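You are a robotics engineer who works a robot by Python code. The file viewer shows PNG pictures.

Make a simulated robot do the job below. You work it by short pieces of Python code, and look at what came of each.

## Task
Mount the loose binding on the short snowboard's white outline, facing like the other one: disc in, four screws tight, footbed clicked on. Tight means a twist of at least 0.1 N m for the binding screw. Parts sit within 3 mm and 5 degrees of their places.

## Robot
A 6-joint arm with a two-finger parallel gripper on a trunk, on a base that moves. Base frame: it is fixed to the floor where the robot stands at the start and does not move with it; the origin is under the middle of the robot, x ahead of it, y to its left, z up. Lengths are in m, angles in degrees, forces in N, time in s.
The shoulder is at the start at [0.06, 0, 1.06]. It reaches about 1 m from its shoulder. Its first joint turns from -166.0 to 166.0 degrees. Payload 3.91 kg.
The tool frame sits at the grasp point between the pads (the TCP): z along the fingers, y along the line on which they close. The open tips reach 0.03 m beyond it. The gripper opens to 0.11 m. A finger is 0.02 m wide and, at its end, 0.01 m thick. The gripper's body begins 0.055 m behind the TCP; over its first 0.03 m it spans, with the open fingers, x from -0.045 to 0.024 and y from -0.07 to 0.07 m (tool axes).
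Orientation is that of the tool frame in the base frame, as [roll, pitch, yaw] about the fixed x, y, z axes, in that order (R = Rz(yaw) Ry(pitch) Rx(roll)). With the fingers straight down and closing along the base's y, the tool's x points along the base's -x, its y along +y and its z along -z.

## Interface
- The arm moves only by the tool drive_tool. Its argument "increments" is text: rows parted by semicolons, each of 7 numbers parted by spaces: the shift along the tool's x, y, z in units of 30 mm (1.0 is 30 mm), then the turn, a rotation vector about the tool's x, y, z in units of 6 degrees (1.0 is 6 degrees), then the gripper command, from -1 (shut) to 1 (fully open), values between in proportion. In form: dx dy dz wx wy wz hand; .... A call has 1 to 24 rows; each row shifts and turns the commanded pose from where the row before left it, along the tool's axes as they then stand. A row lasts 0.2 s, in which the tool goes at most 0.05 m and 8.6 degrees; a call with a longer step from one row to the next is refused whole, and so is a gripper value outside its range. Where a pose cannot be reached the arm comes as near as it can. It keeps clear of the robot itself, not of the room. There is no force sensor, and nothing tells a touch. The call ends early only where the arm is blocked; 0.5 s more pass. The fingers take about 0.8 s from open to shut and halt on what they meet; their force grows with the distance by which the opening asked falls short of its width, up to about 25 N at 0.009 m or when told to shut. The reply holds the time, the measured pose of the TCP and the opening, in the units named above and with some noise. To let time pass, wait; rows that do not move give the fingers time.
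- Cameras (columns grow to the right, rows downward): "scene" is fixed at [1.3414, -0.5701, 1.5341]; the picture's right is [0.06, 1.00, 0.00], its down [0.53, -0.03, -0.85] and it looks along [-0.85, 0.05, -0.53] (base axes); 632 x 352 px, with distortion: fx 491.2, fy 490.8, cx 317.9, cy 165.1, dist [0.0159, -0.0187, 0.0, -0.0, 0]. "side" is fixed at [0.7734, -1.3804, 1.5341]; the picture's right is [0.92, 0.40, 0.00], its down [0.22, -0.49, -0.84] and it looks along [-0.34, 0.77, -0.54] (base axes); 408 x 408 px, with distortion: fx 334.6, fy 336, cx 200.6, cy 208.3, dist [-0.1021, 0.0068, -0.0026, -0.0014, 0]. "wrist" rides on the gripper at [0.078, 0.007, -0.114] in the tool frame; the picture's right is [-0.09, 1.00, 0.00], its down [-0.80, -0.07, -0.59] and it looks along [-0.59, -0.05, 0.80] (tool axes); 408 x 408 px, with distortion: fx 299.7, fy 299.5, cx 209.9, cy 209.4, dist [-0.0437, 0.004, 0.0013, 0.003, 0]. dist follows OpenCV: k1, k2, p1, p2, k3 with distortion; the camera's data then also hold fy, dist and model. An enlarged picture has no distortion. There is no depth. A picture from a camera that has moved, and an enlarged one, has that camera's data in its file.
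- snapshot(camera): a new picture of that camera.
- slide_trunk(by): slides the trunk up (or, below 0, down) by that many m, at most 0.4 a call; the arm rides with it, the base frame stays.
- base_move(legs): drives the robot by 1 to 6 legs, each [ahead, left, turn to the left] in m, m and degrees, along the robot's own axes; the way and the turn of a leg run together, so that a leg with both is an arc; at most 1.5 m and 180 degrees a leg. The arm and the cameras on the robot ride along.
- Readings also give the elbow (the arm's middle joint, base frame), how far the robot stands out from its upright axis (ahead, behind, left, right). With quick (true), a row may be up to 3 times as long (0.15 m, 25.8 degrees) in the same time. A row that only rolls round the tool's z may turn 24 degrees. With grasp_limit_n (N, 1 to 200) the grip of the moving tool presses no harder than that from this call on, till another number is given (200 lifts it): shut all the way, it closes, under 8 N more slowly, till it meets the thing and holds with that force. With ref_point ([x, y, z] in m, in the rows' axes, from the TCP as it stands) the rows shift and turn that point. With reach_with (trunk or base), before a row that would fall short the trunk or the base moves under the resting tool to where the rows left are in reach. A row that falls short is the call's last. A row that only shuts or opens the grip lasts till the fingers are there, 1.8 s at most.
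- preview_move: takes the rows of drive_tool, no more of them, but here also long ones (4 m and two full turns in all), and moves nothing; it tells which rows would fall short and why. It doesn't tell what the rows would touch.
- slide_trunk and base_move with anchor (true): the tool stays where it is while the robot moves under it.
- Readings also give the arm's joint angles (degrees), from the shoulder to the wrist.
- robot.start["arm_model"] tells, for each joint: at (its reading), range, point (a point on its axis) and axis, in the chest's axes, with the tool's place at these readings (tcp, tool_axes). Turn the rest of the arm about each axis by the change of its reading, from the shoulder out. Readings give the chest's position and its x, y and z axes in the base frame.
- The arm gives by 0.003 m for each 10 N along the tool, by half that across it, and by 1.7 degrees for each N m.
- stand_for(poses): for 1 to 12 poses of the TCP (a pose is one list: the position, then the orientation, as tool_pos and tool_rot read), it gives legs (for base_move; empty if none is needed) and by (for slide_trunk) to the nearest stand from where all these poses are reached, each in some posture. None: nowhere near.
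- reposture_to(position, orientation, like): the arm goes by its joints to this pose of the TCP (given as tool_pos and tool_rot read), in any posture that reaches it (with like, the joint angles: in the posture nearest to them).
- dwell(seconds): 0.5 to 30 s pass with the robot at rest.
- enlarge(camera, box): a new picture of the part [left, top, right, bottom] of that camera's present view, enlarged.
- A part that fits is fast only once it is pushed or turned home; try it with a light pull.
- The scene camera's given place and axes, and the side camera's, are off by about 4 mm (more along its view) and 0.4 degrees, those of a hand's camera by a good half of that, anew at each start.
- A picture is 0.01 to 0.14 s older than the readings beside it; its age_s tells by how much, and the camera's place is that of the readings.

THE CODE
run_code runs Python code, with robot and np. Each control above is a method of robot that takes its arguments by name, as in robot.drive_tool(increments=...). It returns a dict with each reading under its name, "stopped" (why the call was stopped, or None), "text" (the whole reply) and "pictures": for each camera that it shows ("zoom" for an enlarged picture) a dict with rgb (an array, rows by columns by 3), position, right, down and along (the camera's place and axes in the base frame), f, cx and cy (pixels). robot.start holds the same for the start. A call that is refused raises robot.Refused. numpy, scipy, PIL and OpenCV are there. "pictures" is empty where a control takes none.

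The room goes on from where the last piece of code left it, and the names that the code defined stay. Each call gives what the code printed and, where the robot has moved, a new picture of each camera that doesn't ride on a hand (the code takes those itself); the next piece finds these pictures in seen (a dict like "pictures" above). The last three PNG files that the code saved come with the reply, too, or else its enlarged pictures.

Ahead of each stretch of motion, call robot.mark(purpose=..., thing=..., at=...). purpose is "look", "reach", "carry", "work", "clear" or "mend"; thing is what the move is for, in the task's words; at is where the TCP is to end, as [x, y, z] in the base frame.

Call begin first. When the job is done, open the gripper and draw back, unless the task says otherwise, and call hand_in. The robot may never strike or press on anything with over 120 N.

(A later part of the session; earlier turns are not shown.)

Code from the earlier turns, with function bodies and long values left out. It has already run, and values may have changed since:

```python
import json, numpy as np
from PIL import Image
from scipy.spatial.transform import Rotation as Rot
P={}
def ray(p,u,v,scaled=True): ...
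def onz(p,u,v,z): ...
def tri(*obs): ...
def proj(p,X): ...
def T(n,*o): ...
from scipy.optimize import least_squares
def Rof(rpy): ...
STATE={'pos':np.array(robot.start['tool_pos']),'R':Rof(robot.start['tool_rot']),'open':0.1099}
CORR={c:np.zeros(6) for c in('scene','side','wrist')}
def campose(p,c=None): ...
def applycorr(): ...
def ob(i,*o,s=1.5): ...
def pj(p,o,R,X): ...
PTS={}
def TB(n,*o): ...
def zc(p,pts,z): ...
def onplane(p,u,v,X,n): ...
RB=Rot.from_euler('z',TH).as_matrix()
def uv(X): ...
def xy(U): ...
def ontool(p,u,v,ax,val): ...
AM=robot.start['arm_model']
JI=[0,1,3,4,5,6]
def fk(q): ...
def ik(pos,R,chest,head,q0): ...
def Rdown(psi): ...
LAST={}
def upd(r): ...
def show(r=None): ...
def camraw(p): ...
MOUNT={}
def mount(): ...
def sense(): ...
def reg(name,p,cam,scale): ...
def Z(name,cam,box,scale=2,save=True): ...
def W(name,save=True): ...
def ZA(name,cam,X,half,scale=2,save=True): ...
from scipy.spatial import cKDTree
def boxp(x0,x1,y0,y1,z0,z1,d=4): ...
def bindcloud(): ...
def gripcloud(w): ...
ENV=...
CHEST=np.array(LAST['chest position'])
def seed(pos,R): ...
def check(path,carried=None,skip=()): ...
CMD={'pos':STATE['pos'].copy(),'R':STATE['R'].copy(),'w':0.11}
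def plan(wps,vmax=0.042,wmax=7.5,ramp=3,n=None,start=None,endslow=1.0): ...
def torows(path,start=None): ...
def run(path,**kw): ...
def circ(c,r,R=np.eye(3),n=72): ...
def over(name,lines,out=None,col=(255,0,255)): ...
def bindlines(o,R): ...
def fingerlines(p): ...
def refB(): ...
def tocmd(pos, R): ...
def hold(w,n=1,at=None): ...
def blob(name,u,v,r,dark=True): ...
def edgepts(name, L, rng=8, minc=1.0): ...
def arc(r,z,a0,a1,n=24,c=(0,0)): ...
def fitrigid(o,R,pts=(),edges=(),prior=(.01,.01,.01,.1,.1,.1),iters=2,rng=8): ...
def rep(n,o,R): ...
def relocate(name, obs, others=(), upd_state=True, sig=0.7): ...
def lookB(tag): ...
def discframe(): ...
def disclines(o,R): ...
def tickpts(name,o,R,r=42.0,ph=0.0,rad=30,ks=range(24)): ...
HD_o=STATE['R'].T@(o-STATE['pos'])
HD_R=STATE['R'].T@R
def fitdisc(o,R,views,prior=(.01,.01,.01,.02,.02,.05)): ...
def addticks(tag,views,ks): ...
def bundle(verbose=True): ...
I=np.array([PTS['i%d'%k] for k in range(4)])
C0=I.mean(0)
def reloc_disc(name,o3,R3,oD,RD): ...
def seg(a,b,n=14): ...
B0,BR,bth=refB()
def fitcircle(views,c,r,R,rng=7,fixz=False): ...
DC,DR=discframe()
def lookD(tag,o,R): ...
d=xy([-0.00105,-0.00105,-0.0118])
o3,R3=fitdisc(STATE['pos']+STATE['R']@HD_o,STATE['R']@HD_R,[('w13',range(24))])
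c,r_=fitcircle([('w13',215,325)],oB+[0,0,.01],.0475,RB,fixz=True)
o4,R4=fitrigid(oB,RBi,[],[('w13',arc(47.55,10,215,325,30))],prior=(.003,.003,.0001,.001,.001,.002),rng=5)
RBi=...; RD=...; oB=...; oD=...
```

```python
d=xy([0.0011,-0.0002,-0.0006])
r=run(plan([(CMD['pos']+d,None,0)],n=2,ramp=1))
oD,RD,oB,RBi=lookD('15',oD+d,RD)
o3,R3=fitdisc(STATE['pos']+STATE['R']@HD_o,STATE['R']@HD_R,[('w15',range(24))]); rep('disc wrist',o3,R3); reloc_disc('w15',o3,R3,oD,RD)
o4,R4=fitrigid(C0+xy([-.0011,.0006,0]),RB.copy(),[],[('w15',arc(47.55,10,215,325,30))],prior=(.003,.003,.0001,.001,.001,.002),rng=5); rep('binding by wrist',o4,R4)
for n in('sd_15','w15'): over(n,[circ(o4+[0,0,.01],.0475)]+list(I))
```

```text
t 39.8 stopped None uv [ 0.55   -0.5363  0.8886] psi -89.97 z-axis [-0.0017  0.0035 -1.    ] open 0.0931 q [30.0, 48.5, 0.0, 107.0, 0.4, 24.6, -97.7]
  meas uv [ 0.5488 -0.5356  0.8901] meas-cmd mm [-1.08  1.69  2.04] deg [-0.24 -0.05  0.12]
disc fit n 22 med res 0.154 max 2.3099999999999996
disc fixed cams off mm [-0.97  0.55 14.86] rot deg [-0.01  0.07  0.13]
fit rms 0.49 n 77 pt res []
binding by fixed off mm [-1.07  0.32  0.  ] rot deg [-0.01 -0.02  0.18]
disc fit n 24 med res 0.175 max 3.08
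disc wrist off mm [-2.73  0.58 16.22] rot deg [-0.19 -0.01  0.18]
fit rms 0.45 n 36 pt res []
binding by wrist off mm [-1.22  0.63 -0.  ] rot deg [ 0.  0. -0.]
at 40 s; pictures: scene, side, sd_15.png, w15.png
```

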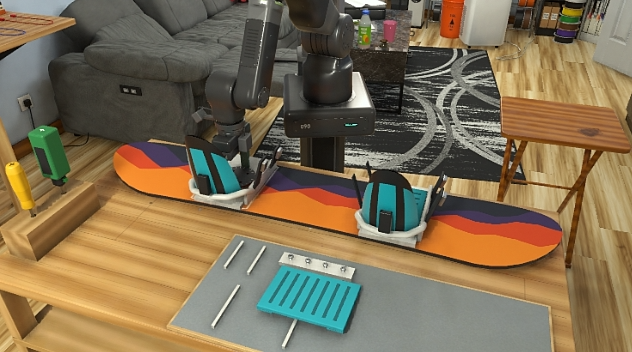

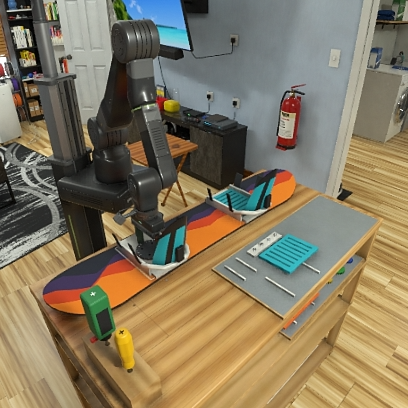

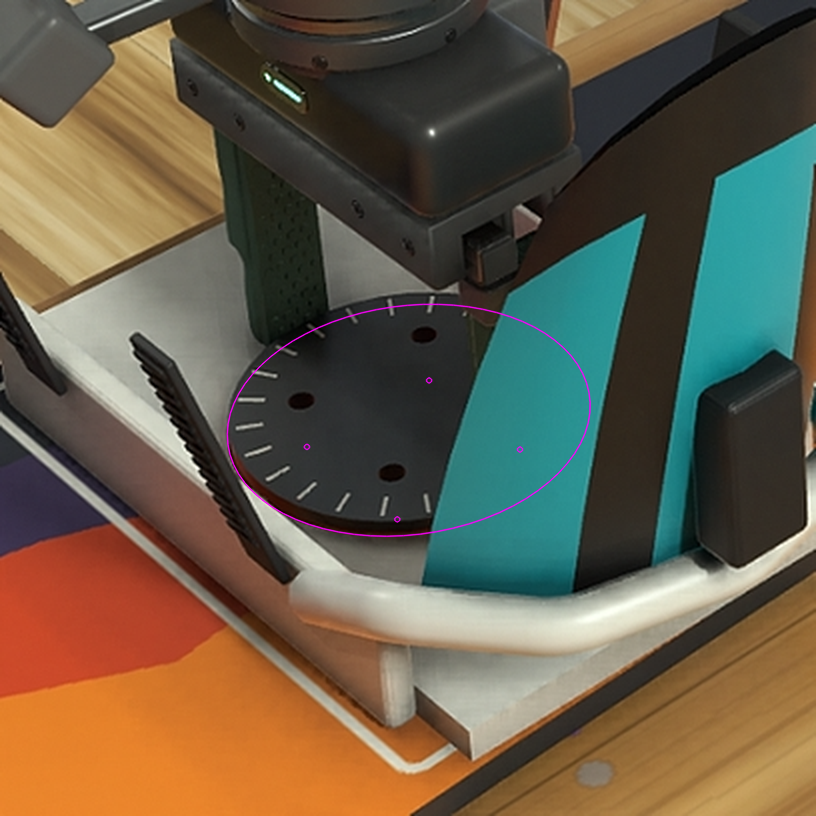

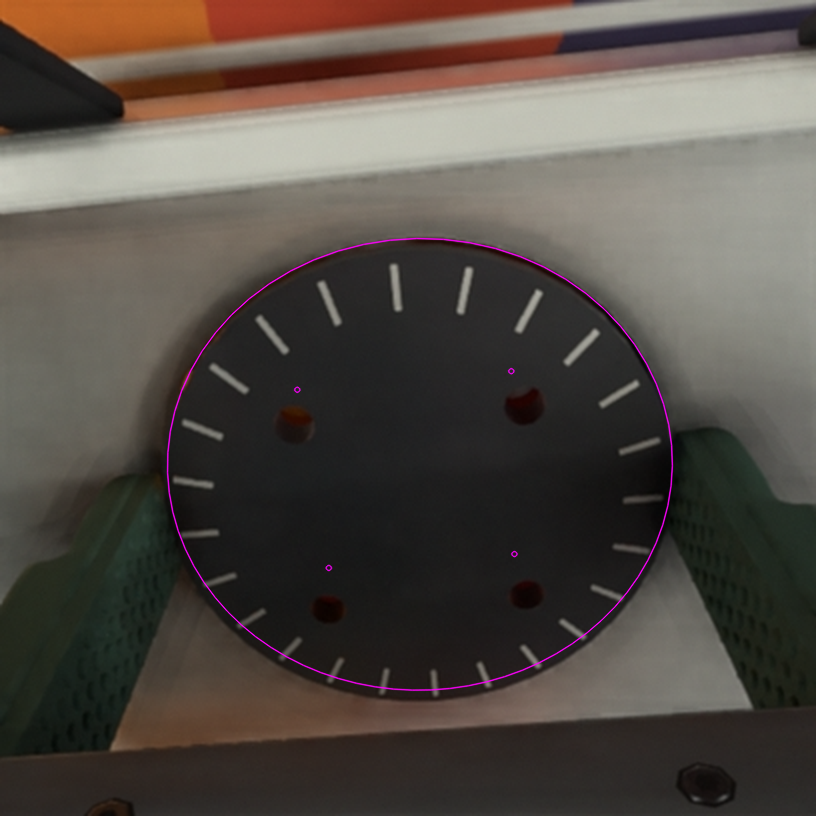

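```python
robot.mark(purpose='clear',thing='disc',at=list(STATE['pos']))
r=run(hold(0.101,1))
oD,RD,oB,RBi=lookD('16',oD-[0,0,0.0065],RD)
for n in('sc_16','sd_16','w16'): over(n,disclines(oD,RD)+list(I))
```

```text
t 40.5 stopped None uv [ 0.5499 -0.536   0.8889] psi -89.97 z-axis [-0.0017  0.0035 -1.    ] open 0.1012 q [29.9, 48.4, 0.0, 107.1, 0.3, 24.6, -97.6]
  meas uv [ 0.5487 -0.5355  0.8905] meas-cmd mm [-1.18  1.85  2.35] deg [-0.23 -0.01  0.12]
disc fit n 22 med res 0.581 max 12.6
disc fixed cams off mm [0.01 0.3  7.76] rot deg [-0.07  0.3  -0.61]
fit rms 0.41 n 74 pt res []
binding by fixed off mm [-0.18  0.59 -0.  ] rot deg [ 0.   -0.02  0.1 ]
at 41 s; pictures: scene, side, sc_16.png, sd_16.png, w16.png
```

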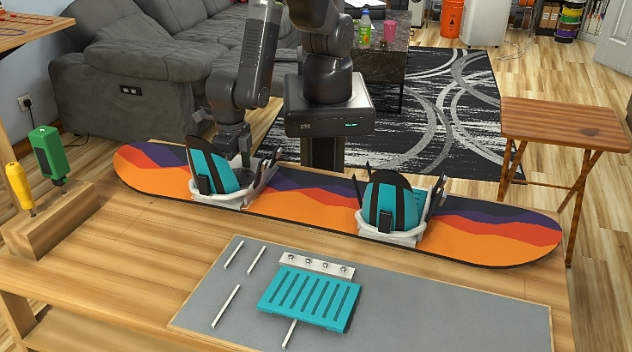

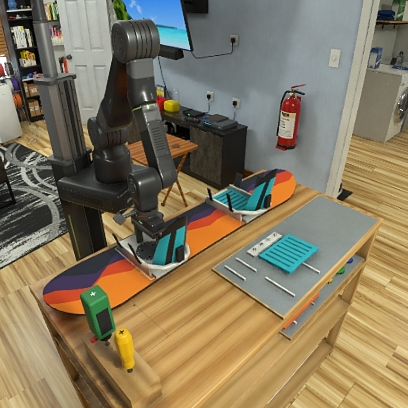

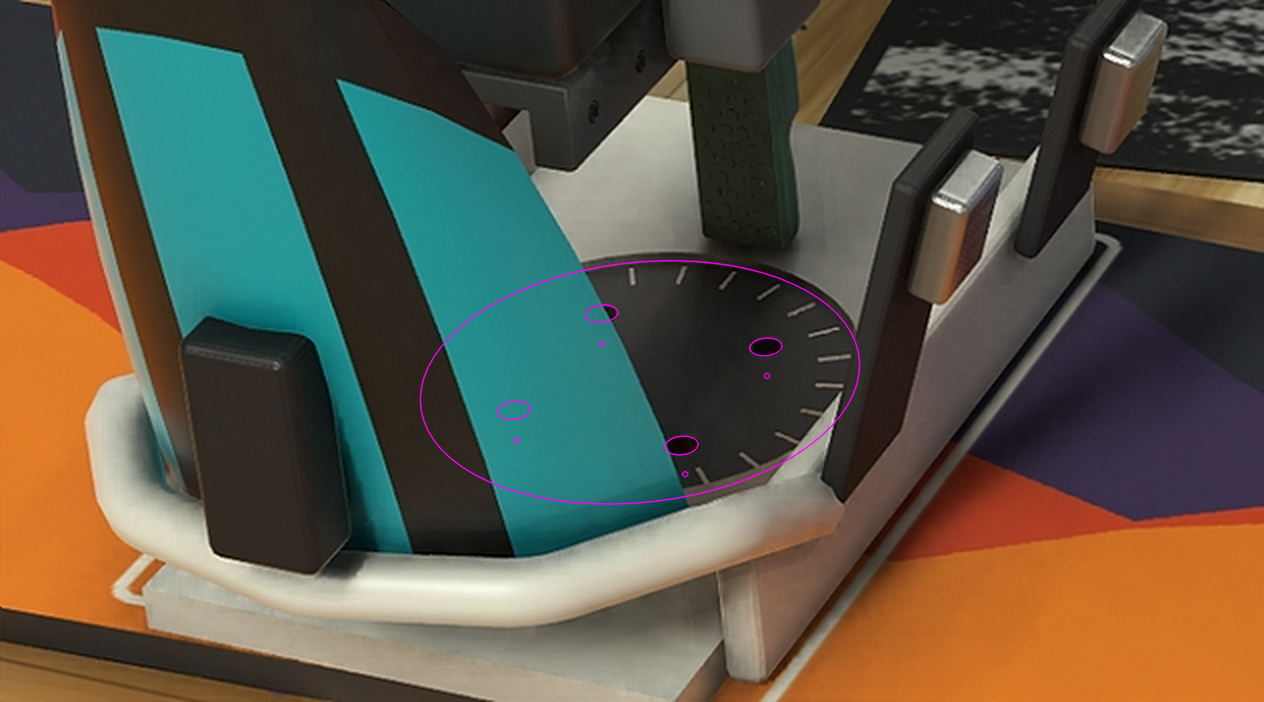

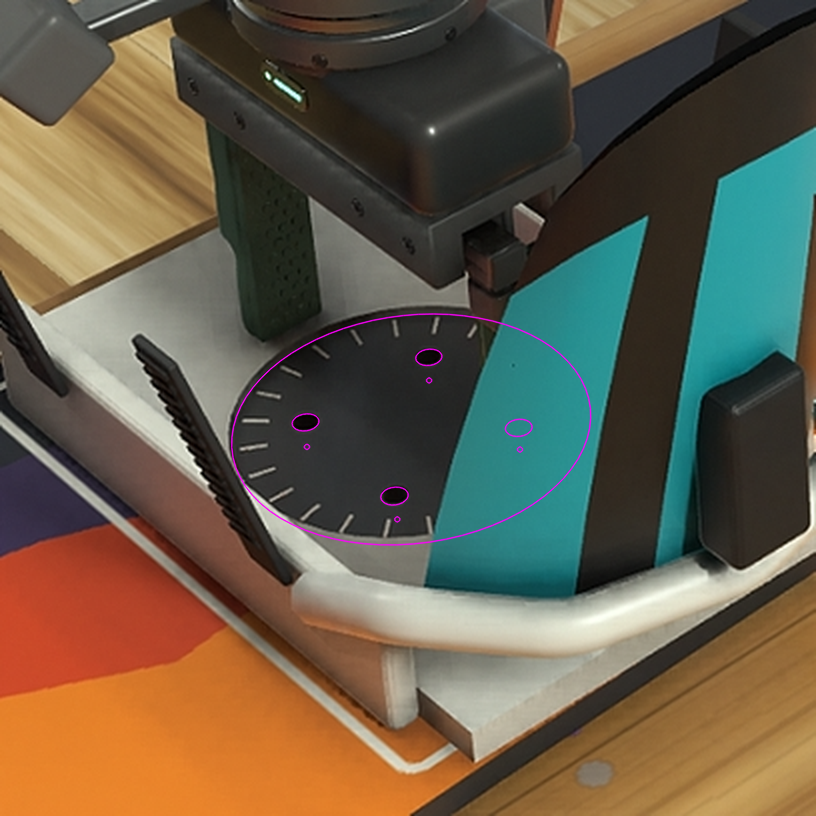

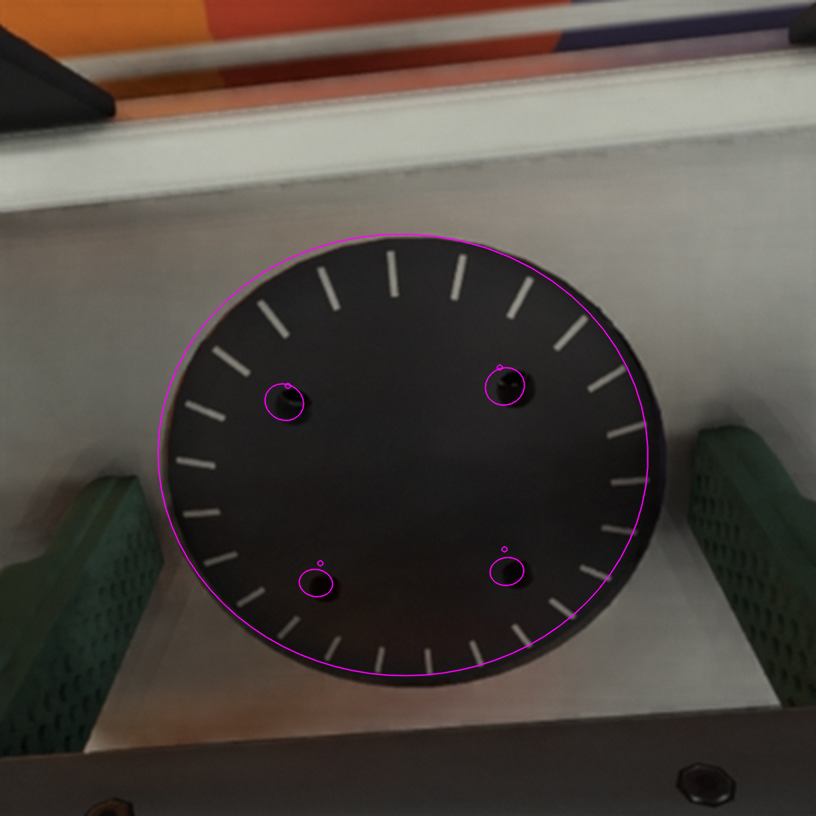

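```python
Z('w16','wrist',[70,0,350,280],save=False); ZA('sc_16','scene',C0+[0,0,0.015],55,save=False); ZA('sd_16','side',C0+[0,0,0.015],34,save=False)
oD,RD=fitdisc(oD,RD,[('sc_16',range(7,14)),('sd_16',range(9,19))],prior=(.01,.01,.01,.002,.002,.05)); rep('disc fixed cams',oD,RD)
o3,R3=fitdisc(oD+xy([-0.0017,0,0.001]),RD,[('w16',range(24))],prior=(.01,.01,.01,.01,.01,.05)); rep('disc wrist',o3,R3)
Z('w16h','wrist',[150,110,270,230],save=False); P['w16h']['position']=P['w16h']['position']+oD-o3
im=np.clip(P['w16h']['big'].astype(float)*3,0,255).astype(np.uint8); P['w16h']['big']=im; Image.fromarray(im).save('w16raw.png')
over('w16h',disclines(oD,RD)+disclines(oD-[0,0,.0078],RD)[1:]+[circ(x,.003,n=24) for x in I])
```

```text
disc fit n 17 med res 0.357 max 8.399999999999999
disc fixed cams off mm [-0.    0.36  7.84] rot deg [-0.12  0.22 -0.47]
disc fit n 24 med res 0.098 max 0.7
disc wrist off mm [-1.98  0.63  9.37] rot deg [-0.19 -0.08 -0.22]
at 41 s; pictures: w16raw.png, w16h.png
```

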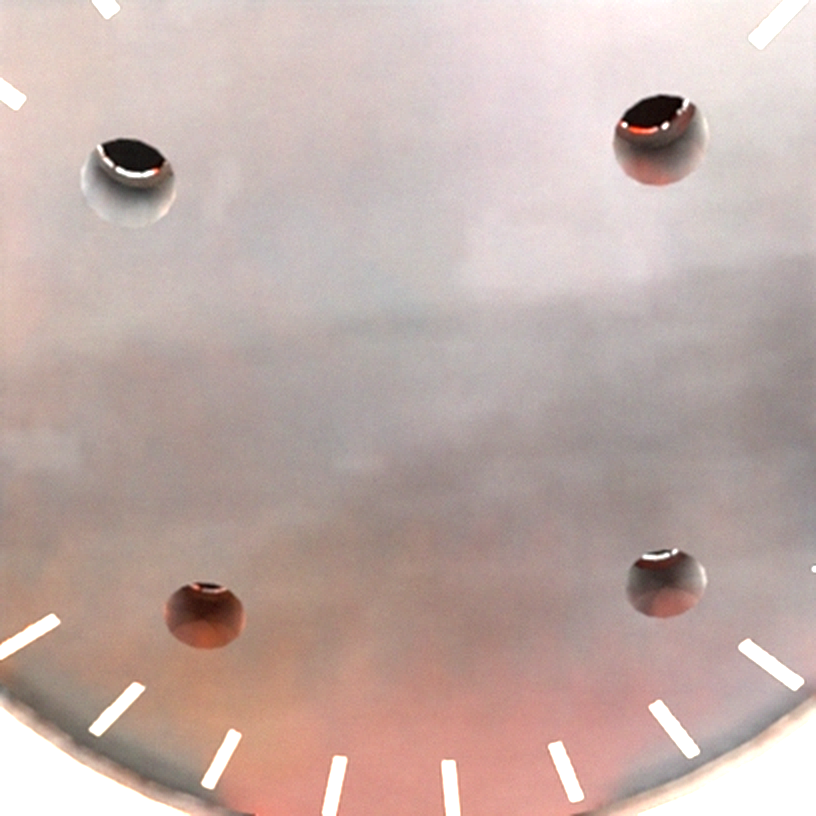

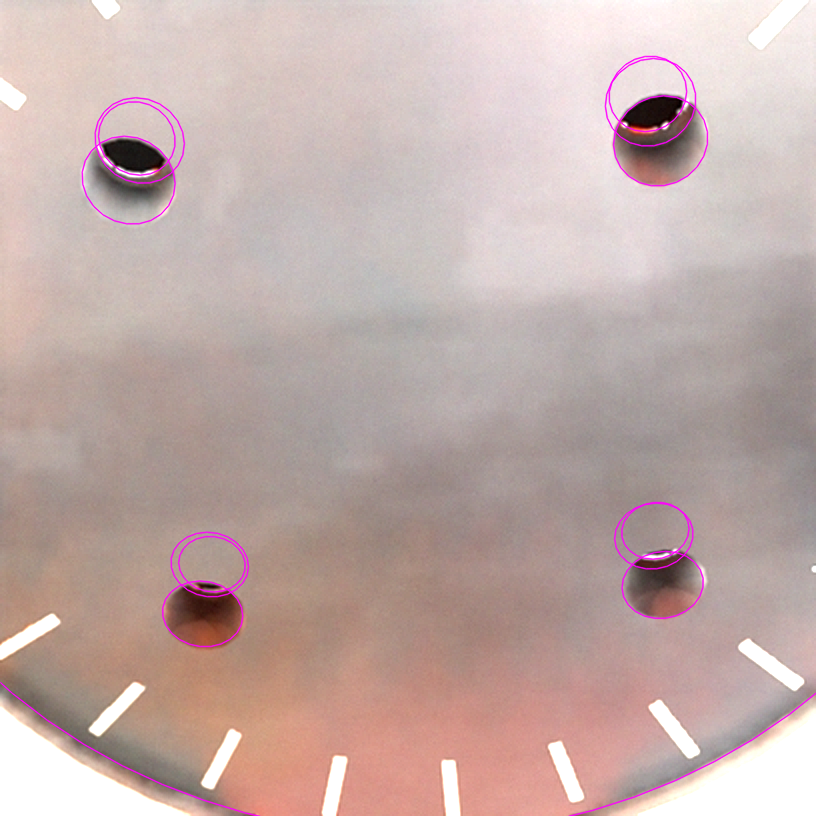

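```python
oDisc=C0+xy([0,0.00036,0.0079]); RDisc=RB@Rot.from_euler('z',-0.33,degrees=True).as_matrix()
SCR=[PTS['s%d'%k].copy() for k in range(4)]; print([uv(s) for s in SCR],uv(PTS['k0']))
Rs=Rdown(-90); ENV.pop('screws',None)
OFF_RACK=xy([0.0005,0.0008,0.0005]); 
def toRack(k,start=None,h=0.02):
    s0=start or (CMD['pos'],CMD['R'],CMD['w']); g=SCR[k]+[0,0,0.0245]-OFF_RACK; U=uv(s0[0]); gu=uv(g)
    return plan([(xy([U[0],U[1],0.965]),None,0.024),(xy([0.57,-0.46,1.018]),None,0.024),(xy([0.68,-0.37,1.018]),None,0.024),(xy([0.778,gu[1]-0.012 if k<2 else gu[1]-0.03,0.965]),None,0.024),(g+[0,0,h],None,0.024)],vmax=0.042,ramp=2.5,start=s0,endslow=1.3)
for k in range(4):
    pa=toRack(k); print(k,len(pa)); check(pa[1:]+[(pa[-1][0]-[0,0,0.02],pa[-1][1],0.024)])
for a in(-1,1):
    for b in(-1,1): check([(C0+xy([a*.02,b*.02,0.042]),Rs,0.02)])
```

```text
[array([ 0.776 , -0.3013,  0.8661]), array([ 0.776 , -0.2654,  0.8661]), array([ 0.7758, -0.2294,  0.8661]), array([ 0.7755, -0.1934,  0.8661])] [ 0.7615 -0.3212  0.857 ]
0 15
clearances {('grip', 'new'): (0.0303, 4), ('grip', 'fb'): (0.0036, 14), ('grip', 'mounted'): (0.1041, 13)} ik err 0.0 q end [  5.  63.   0.  64.   0.  52. -73.]
1 16
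clearances {('grip', 'new'): (0.0303, 4), ('grip', 'mounted'): (0.072, 14), ('grip', 'fb'): (0.0036, 15)} ik err 0.0 q end [  2.  64.   0.  63.   0.  53. -70.]
2 16
clearances {('grip', 'new'): (0.0303, 4), ('grip', 'mounted'): (0.0436, 14), ('grip', 'fb'): (0.0037, 15), ('forearm-axis', 'mounted'): (0.1068, 15)} ik err 0.0 q end [ -1.  65.   0.  60.   0.  54. -67.]
3 17
clearances {('grip', 'new'): (0.0303, 4), ('grip', 'mounted'): (0.0227, 15), ('grip', 'fb'): (0.0041, 16), ('forearm-axis', 'mounted'): (0.0817, 16)} ik err 0.0 q end [ -4.  66.   0.  58.   0.  56. -64.]
clearances {('grip', 'new'): (0.0021, 0)} ik err 0.0 q end [  33.   48.    0.  109.    0.   23. -101.]
clearances {('grip', 'new'): (0.0021, 0)} ik err 0.0 q end [ 27.  47.   0. 111.   0.  22. -95.]
clearances {('grip', 'new'): (0.002, 0)} ik err 0.0 q end [  32.   49.    0.  103.    0.   28. -100.]
clearances {('grip', 'new'): (0.002, 0)} ik err 0.0 q end [ 26.  49.   0. 104.   0.  27. -94.]
at 41 s; pictures: none, as the robot has not moved
```

```python
def armpts(q):
    t,R,pts=fk(q); return [CHEST+p for p in pts]
q=LAST['joint angles']; A=armpts(q); Wc=A[4]; fa=(A[3]-A[4]); fa/=np.linalg.norm(fa); lat=np.cross([0,0,1.],Wc-A[1]); lat/=np.linalg.norm(lat); up=np.cross(lat,fa); print(uv(Wc),uv(fa),uv(lat),uv(up))
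ZA('sc_arm','scene',Wc+[0,0,0.0],110,save=False); ZA('sd_arm','side',Wc+[0,0,0.06],60,save=False)
Rw=np.array([fa,up,lat]).T
L=[np.array([Wc,A[3]]),np.array([Wc-0.05*lat,Wc+0.1*lat])]+[circ(Wc+l*lat,0.04,Rw) for l in(-0.05,0.05,0.1)]
for n in('sc_arm','sd_arm'): over(n,L)
```

```text
[ 0.5492 -0.5368  1.094 ] [-0.3636  0.307   0.8795] [0.2892 0.9573 0.    ] [ 0.842  -0.2543  0.4368]
at 41 s; pictures: sc_arm.png, sd_arm.png
```

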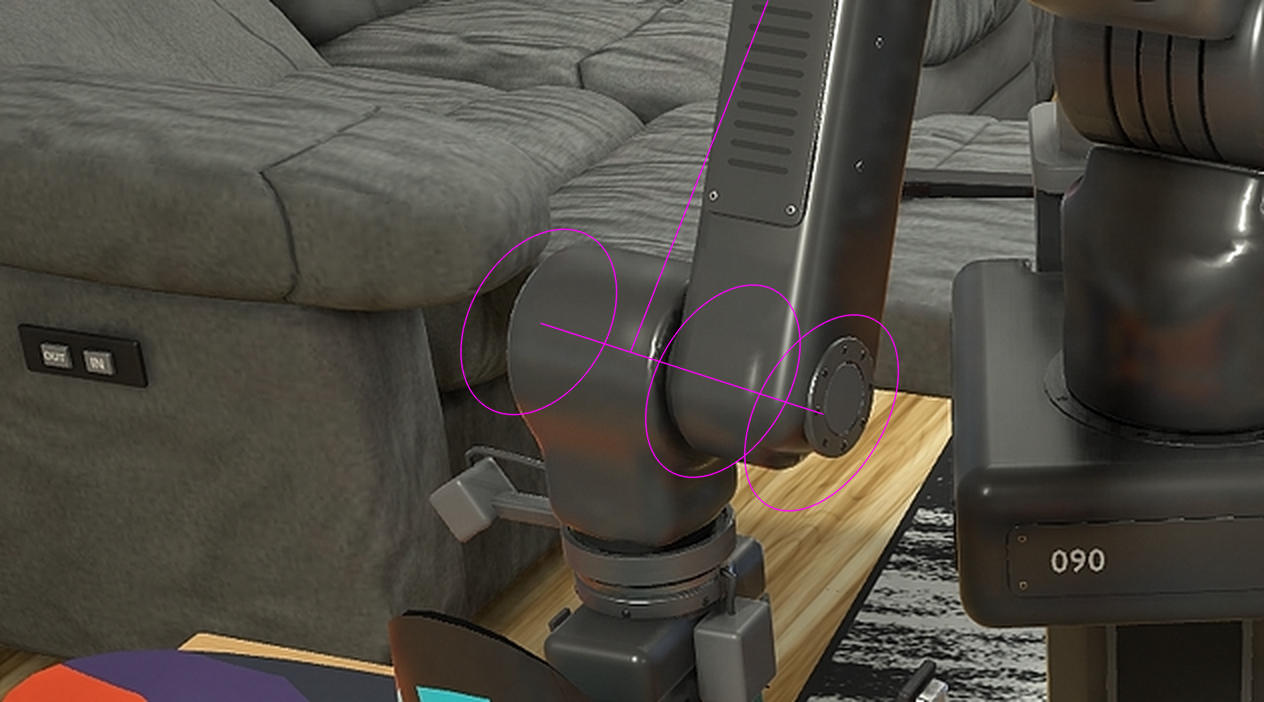

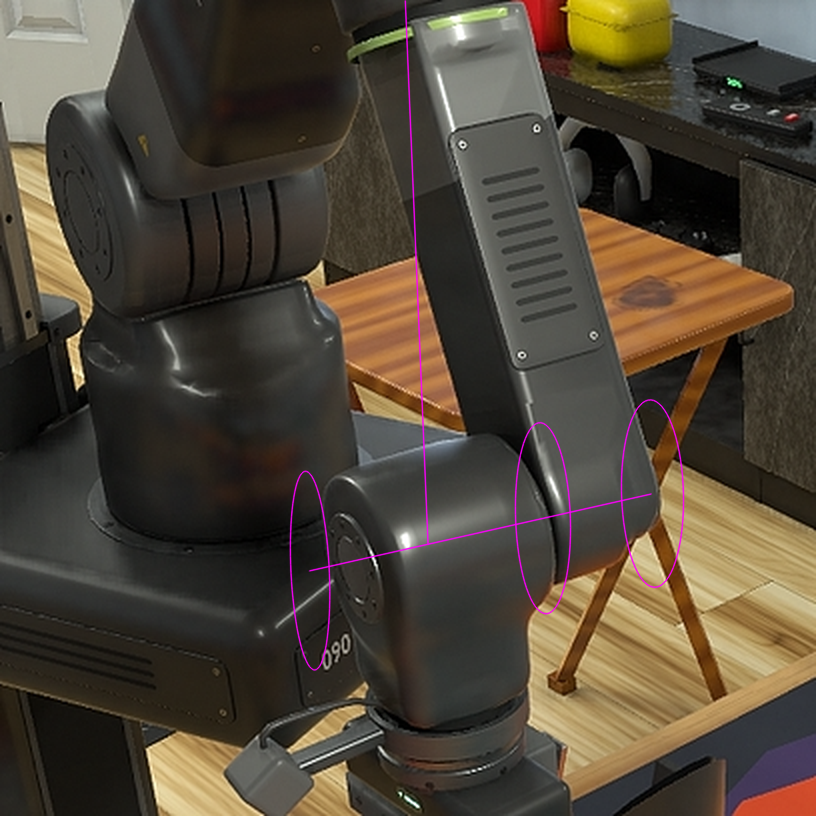

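```python
def forearm(q):
    A=armpts(q); t,R,pts=fk(q)
    Rm=np.eye(3)
    for j in JI[:4]:
        a=np.array(AM['axis'][j]); a/=np.linalg.norm(a); Rm=Rm@Rot.from_rotvec(a*np.radians(q[j]-AM['at'][j])).as_matrix()
    fa=Rm@np.array(AM['axis'][4]); lat=Rm@np.array(AM['axis'][5]); up=np.cross(fa,lat)
    Lc=np.vstack([boxp(-250,0,42,106,-37,37,8),np.vstack([np.c_[37*np.cos(a_),np.full(20,l),37*np.sin(a_)]/1000 for l in(42,60,80,106) for a_ in[np.linspace(-np.pi/2,np.pi/2,20)]]),
       np.vstack([np.c_[42*np.cos(a_),np.full(30,l),42*np.sin(a_)]/1000 for l in(-40,-20,0,20,42) for a_ in[np.linspace(-np.pi,np.pi,30)]])])
    return A[4]+Lc@np.array([fa,lat,up])
def check(path,carried=None,skip=()):
    trees={k:cKDTree(v) for k,v in ENV.items() if k not in skip}; best={}; q=None; worst=0
    for i,(pos,R,w) in enumerate(path):
        parts={'grip':gripcloud(w)@R.T+pos}
        if carried is not None: parts['load']=carried@R.T+pos
        q,e=ik(pos,R,CHEST,0.0,seed(pos,R) if q is None else q); worst=max(worst,e)
        parts['forearm']=forearm(q)
        for pn,X in parts.items():
            for k,t in trees.items():
                d=t.query(X,distance_upper_bound=0.08)[0].min()
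                if d<best.get((pn,k),(0.08,))[0]: best[(pn,k)]=(round(d,4),i)
    print('clearances',{k:(float(v[0]),v[1]) for k,v in best.items()},'ik err',round(worst,2),'q end',q.round(0))
ZA('sc_arm','scene',Wc+[0,0,0.0],110,save=False); ZA('sd_arm','side',Wc+[0,0,0.06],60,save=False)
for n in('sc_arm','sd_arm'): over(n,list(forearm(LAST['joint angles'])[::5]))
for k in range(4):
    pa=toRack(k); check(pa[1:]+[(pa[-1][0]-[0,0,0.02],pa[-1][1],0.024)],skip=('fb',))
check([(xy([0.865,-0.232,0.89]),Rs,0.11)],skip=('fb',)); check([(xy([0.81,-0.232,0.965]),Rs,0.02)],skip=('fb',))
Tm=T('hb top mounted',('sc_b1',530,99),('sd_b1',700,124)); print(uv(Tm))
```

```text
clearances {('grip', 'new'): (0.0303, 4), ('forearm', 'mounted'): (0.0534, 14)} ik err 0.0 q end [  5.  63.   0.  64.   0.  52. -73.]
clearances {('grip', 'new'): (0.0303, 4), ('grip', 'mounted'): (0.072, 14), ('forearm', 'mounted'): (0.0263, 15)} ik err 0.0 q end [  2.  64.   0.  63.   0.  53. -70.]
clearances {('grip', 'new'): (0.0303, 4), ('grip', 'mounted'): (0.0436, 14), ('forearm', 'mounted'): (0.0036, 15)} ik err 0.0 q end [ -1.  65.   0.  60.   0.  54. -67.]
clearances {('grip', 'new'): (0.0303, 4), ('grip', 'mounted'): (0.0227, 15), ('forearm', 'mounted'): (0.0051, 16)} ik err 0.0 q end [ -4.  66.   0.  58.   0.  56. -64.]
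clearances {('forearm', 'mounted'): (0.0449, 0)} ik err 0.0 q end [  2.  75.   0.  37.   0.  68. -70.]
clearances {('grip', 'mounted'): (0.0676, 0)} ik err 0.0 q end [  0.  62.   0.  52.   0.  66. -68.]
hb top mounted [ 0.6095 -0.4028  1.0662] [0.1, 0.1]
[ 0.7173 -0.1384  1.0662]
at 41 s; pictures: sc_arm.png, sd_arm.png
```

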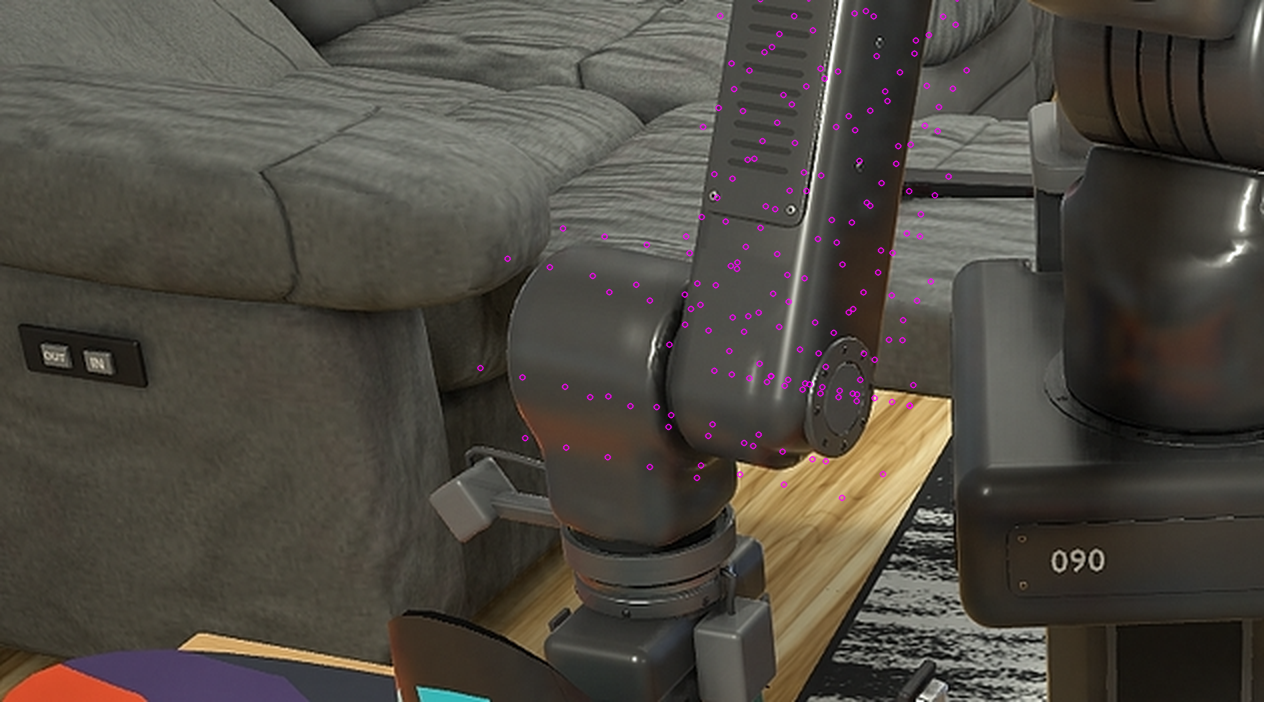

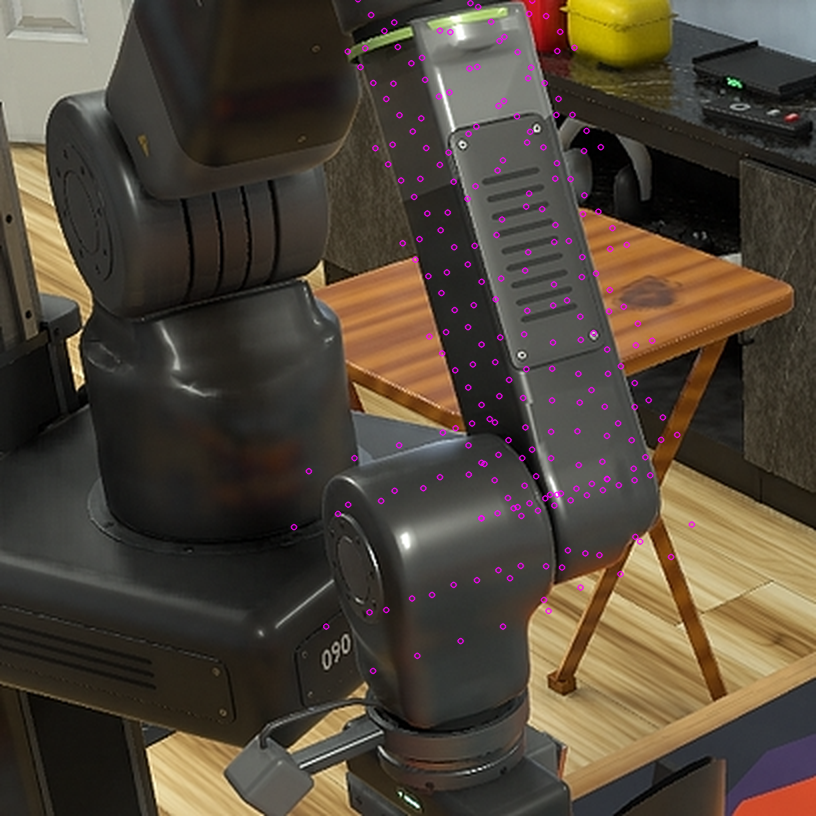

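```python
ENV['mounted']=np.vstack([ENV['mounted'],ENV['mounted'][ENV['mounted'][:,2]>1.0]+xy([0.008,0,0])])
k=0; pa=toRack(0,h=0.018); pa=[(p,R,0.101 if i<1 else 0.024) for i,(p,R,w) in enumerate(pa)]
robot.mark(purpose='reach',thing='binding screw',at=list(SCR[0]+[0,0,0.0245]))
r=run(pa)
ZA('w17','wrist',SCR[0],50); ZA('sc_17','scene',SCR[0]+[0,0,0.008],53); ZA('sd_17','side',SCR[0]+[0,0,0.008],34)
def screwlines(top,R=np.eye(3),L=0.012): return [circ(top,.0045,R,36),circ(top-R[:,2]*.0045,.0055,R,36),circ(top-R[:,2]*(.0045+L),.003,R,24)]
for n in('w17','sc_17','sd_17'): over(n,screwlines(SCR[0])+screwlines(SCR[1])+fingerlines(n))
```

```text
t 43.8 stopped None uv [ 0.7763 -0.3001  0.9096] psi -90.07 z-axis [-0.0017  0.0017 -1.    ] open 0.0245 q [5.3, 61.7, 0.0, 64.8, 0.1, 53.5, -72.7]
  meas uv [ 0.7776 -0.3001  0.9079] meas-cmd mm [ 2.04  2.02 -0.17] deg [-0.23  0.05 -0.02]
at 44 s; pictures: scene, side, w17.png, sc_17.png, sd_17.png
```

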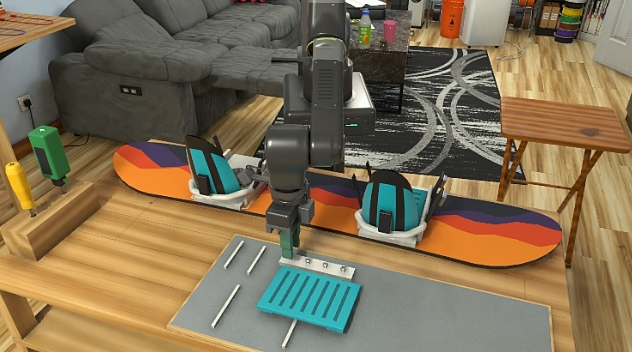

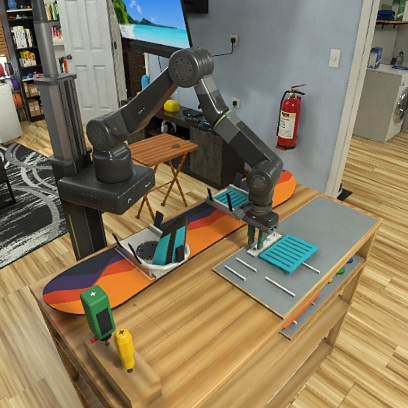

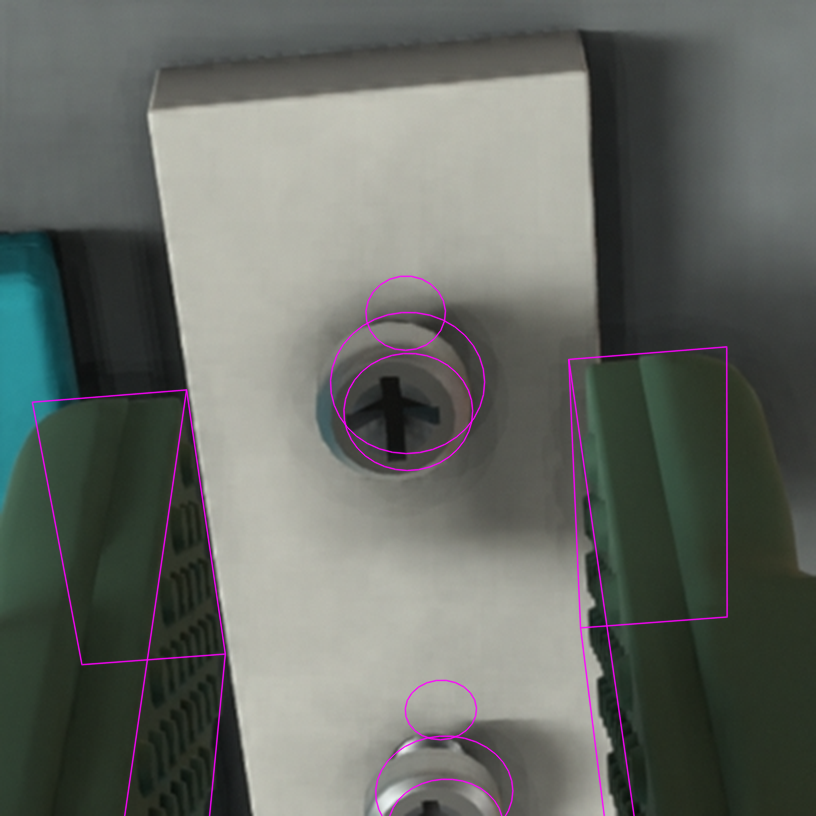

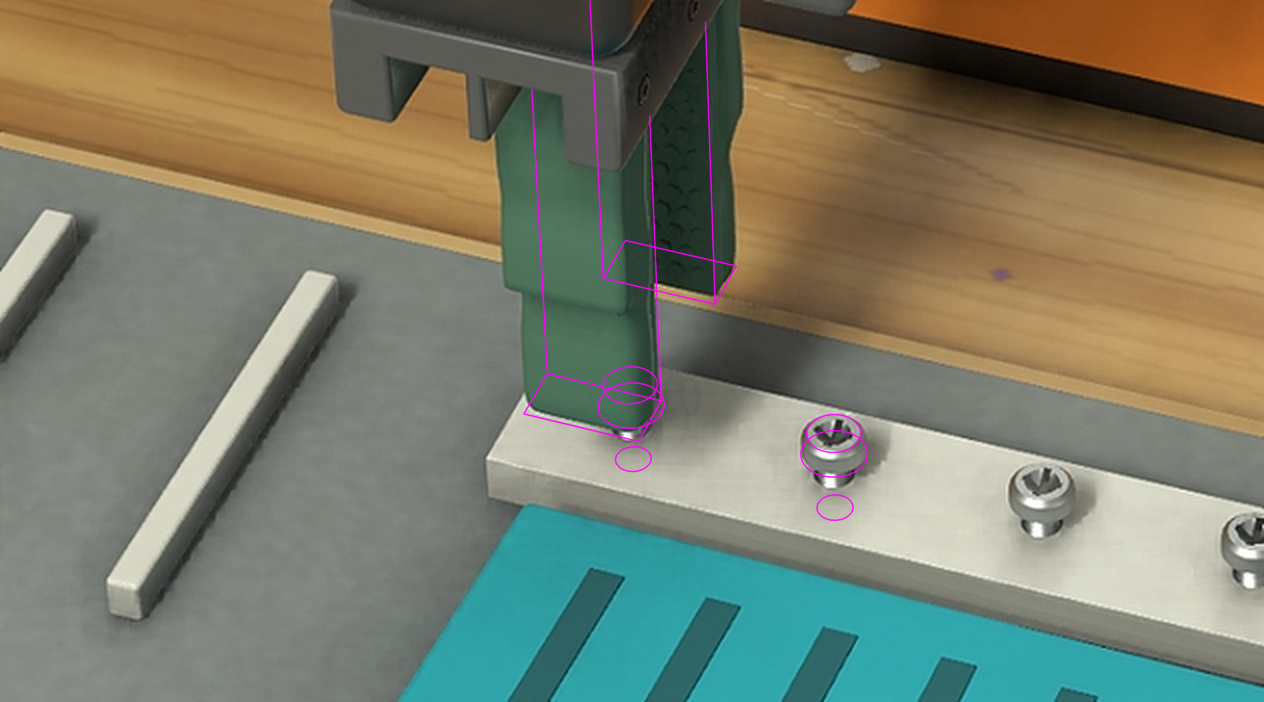

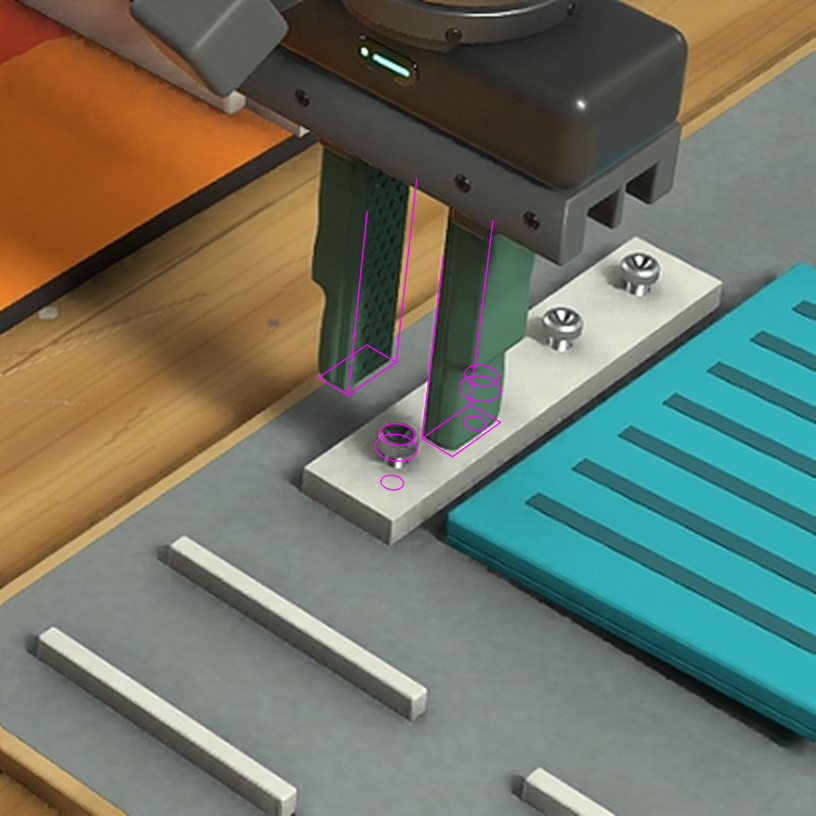

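```python
def camInTool():
    c=CORR['wrist']; return MOUNT['t']+MOUNT['R']@c[:3]+FIX, MOUNT['R']@Rot.from_rotvec(c[3:]).as_matrix()
FIX=np.zeros(3)
def toolpix(p,X):
    t,R=camInTool(); return pj(P[p],t,R,np.array(X))
ZA('w17','wrist',SCR[0],50,save=False)
h=0.0245/2+0.0007
for it in range(3):
    e=np.mean([np.array(o_)-toolpix('w17',(0.0098,s*h,0.03)) for s,o_ in((-1,(181,398)),(1,(588,362)))],0)
    J=np.array([(toolpix('w17',np.array([0.0098,0,0.03])+d)-toolpix('w17',(0.0098,0,0.03)))/1e-3 for d in([1e-3,0,0],[0,1e-3,0])]).T
    FIX[:2]-=np.linalg.solve(J,e)
print('FIX',FIX*1000,[toolpix('w17',(0.0098,s*h,0.03)) for s in(-1,1)])
def sense():
    s=robot.snapshot(camera='wrist')['pictures']['wrist']; o,R=camraw(s)
    tp,tR=np.array(LAST['tool_pos']),Rof(LAST['tool_rot'])
    R1=R@MOUNT['R'].T; p1=o-R1@MOUNT['t']
    STATE['R']=Rot.from_matrix([R1,tR]).mean().as_matrix(); STATE['pos']=0.6*tp+0.4*p1; STATE['cam']=(o,R)
def setw(name):
    t,R=camInTool(); p=P[name]; p['position']=STATE['pos']+STATE['R']@t; p['right'],p['down'],p['along']=(STATE['R']@R).T; p['tpos']=STATE['pos'].copy(); p['tR']=STATE['R'].copy()
def WZ(name,X,half,gain=1.0):
    # wrist enlargement round the world point X, posed from the fused reading
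    t,R=camInTool(); c=(STATE['R']@R).T@(np.array(X)-STATE['pos']-STATE['R']@t); u,v=299.7*c[:2]/c[2]+(209.9,209.4)
    u=np.clip(u,half,408-half); v=np.clip(v,half,408-half); p=Z(name,'wrist',[u-half,v-half,u+half,v+half],save=False); setw(name)
    p['view']=np.clip(255*(p['big']/255.)**(1/gain),0,255).astype(np.uint8); Image.fromarray(p['view']).save(name+'.png'); return p
def locate(obs,sig=1.0,ps=0.0006):
    # obs: (picture,X,u,v) of known points -> refine the tool pose
    t,Rc=camInTool(); p0,R0=STATE['pos'].copy(),STATE['R'].copy()
    def f(x):
        R=Rot.from_rotvec(x[3:]).as_matrix()@R0; o=p0+x[:3]+R@t
        return np.r_[np.ravel([(pj(P[n],o,R@Rc,X)-(u,v))/sig for n,X,u,v in obs]),x[:3]/ps,x[3:]/.001]
    s=least_squares(f,np.zeros(6),x_scale=1e-3,loss='soft_l1'); STATE['pos']=p0+s.x[:3]; STATE['R']=Rot.from_rotvec(s.x[3:]).as_matrix()@R0
    for n,p in P.items():
        if p['stop']==STATE['stop']:
            if p['cam']=='wrist': setw(n)
            else: p['tpos']=STATE['pos'].copy(); p['tR']=STATE['R'].copy()
    print('locate mm',(uv(s.x[:3])*1000).round(2),'deg',np.degrees(uv(s.x[3:])).round(2),'med res',np.median(abs(s.fun[:-6])*sig).round(2),'max',(abs(s.fun[:-6]).max()*sig).round(1),'off',(uv(STATE['pos']-CMD['pos'])*1000).round(2))
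sense(); setw('w17')
locate([('w17',PTS['k0'],586,70),('w17',PTS['k3'],149,112),('w17',SCR[0],394,415)],sig=2)
over('w17',screwlines(SCR[0])+screwlines(SCR[1])+fingerlines('w17')+[PTS['k0'],PTS['k3']]); ZA('sd_17','side',SCR[0]+[0,0,0.008],34,save=False); over('sd_17',fingerlines('sd_17'))
print(uv(SCR[0]+[0,0,0.0245]-STATE['pos'])*1000)
```

```text
FIX [ 0.2413 -0.4221  0.    ] [array([182.7169, 396.0569]), array([586.2831, 363.9431])]
locate mm [-0.54 -0.08 -0.54] deg [ 0.  0. -0.] med res 1.5 max 3.3 off [0.72 1.93 0.29]
[ -0.2201  -1.1336 -17.7878]
at 44 s; pictures: w17.png, sd_17.png
```

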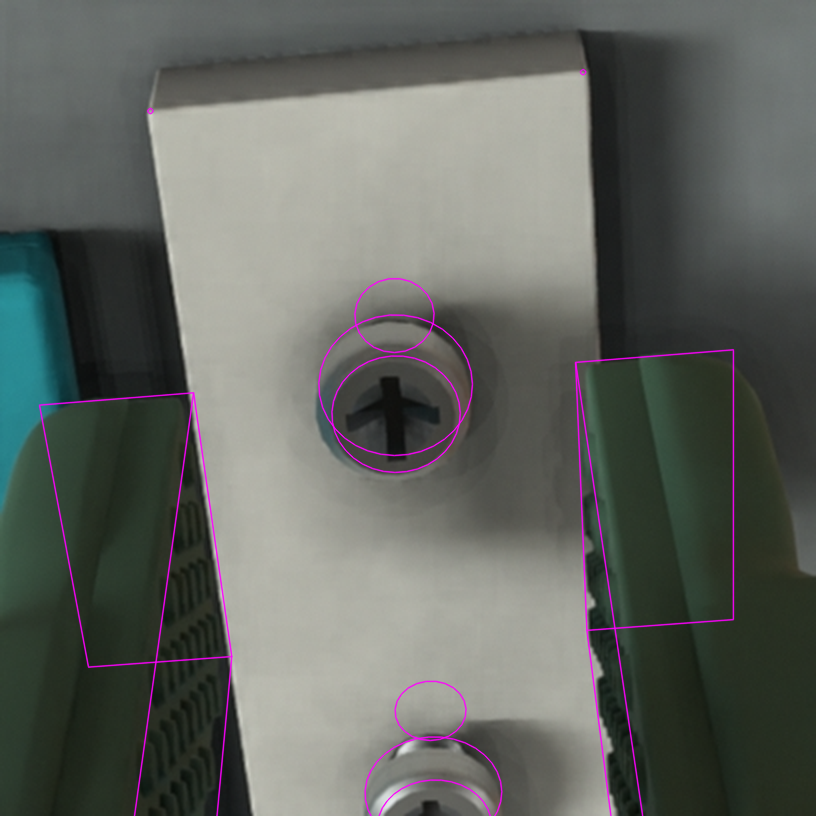

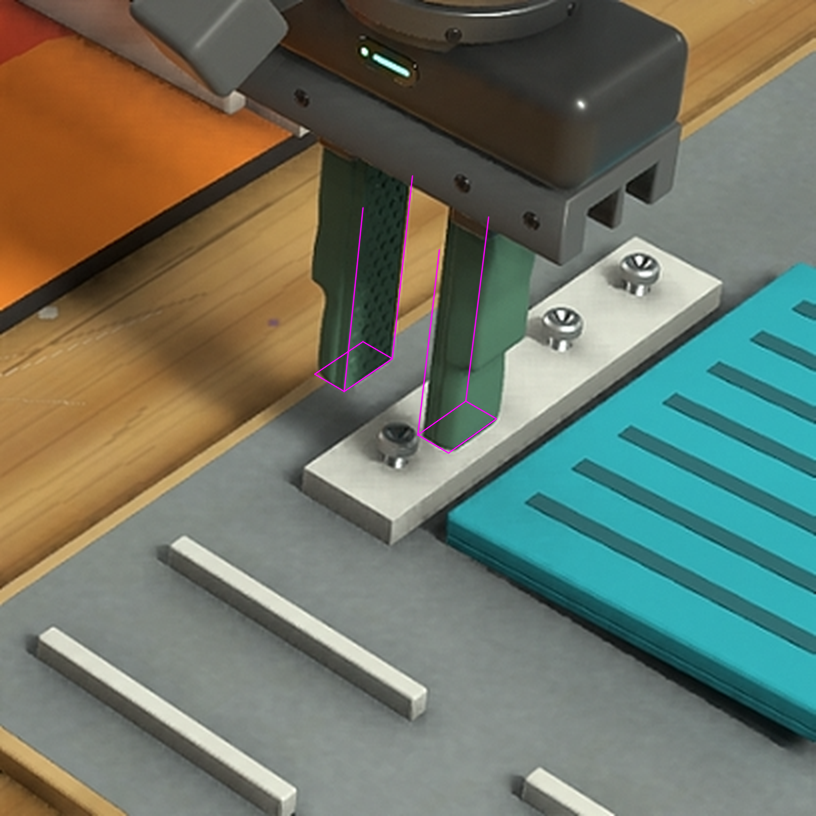

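```python
d=SCR[0]+[0,0,0.0241]-STATE['pos']
pa=plan([(CMD['pos']+d,None,0.022)],n=4,ramp=1.5)
r=run(pa+hold(0.0,2,pa[-1]),grasp_limit_n=12)
WZ('w18',SCR[0],40); ZA('sd_18','side',SCR[0]+[0,0,0.008],25); ZA('sc_18','scene',SCR[0]+[0,0,0.008],40)
```

```text
t 46.3 stopped None uv [ 0.7751 -0.302   0.8902] psi -90.07 z-axis [-0.0035  0.0035 -1.    ] open 0.01 q [5.5, 63.2, 0.0, 64.8, 0.3, 52.0, -73.0]
  meas uv [ 0.7756 -0.3021  0.8909] meas-cmd mm [0.24 1.2  0.99] deg [-0.12  0.09  0.02]
at 46 s; pictures: scene, side, w18.png, sd_18.png, sc_18.png
```

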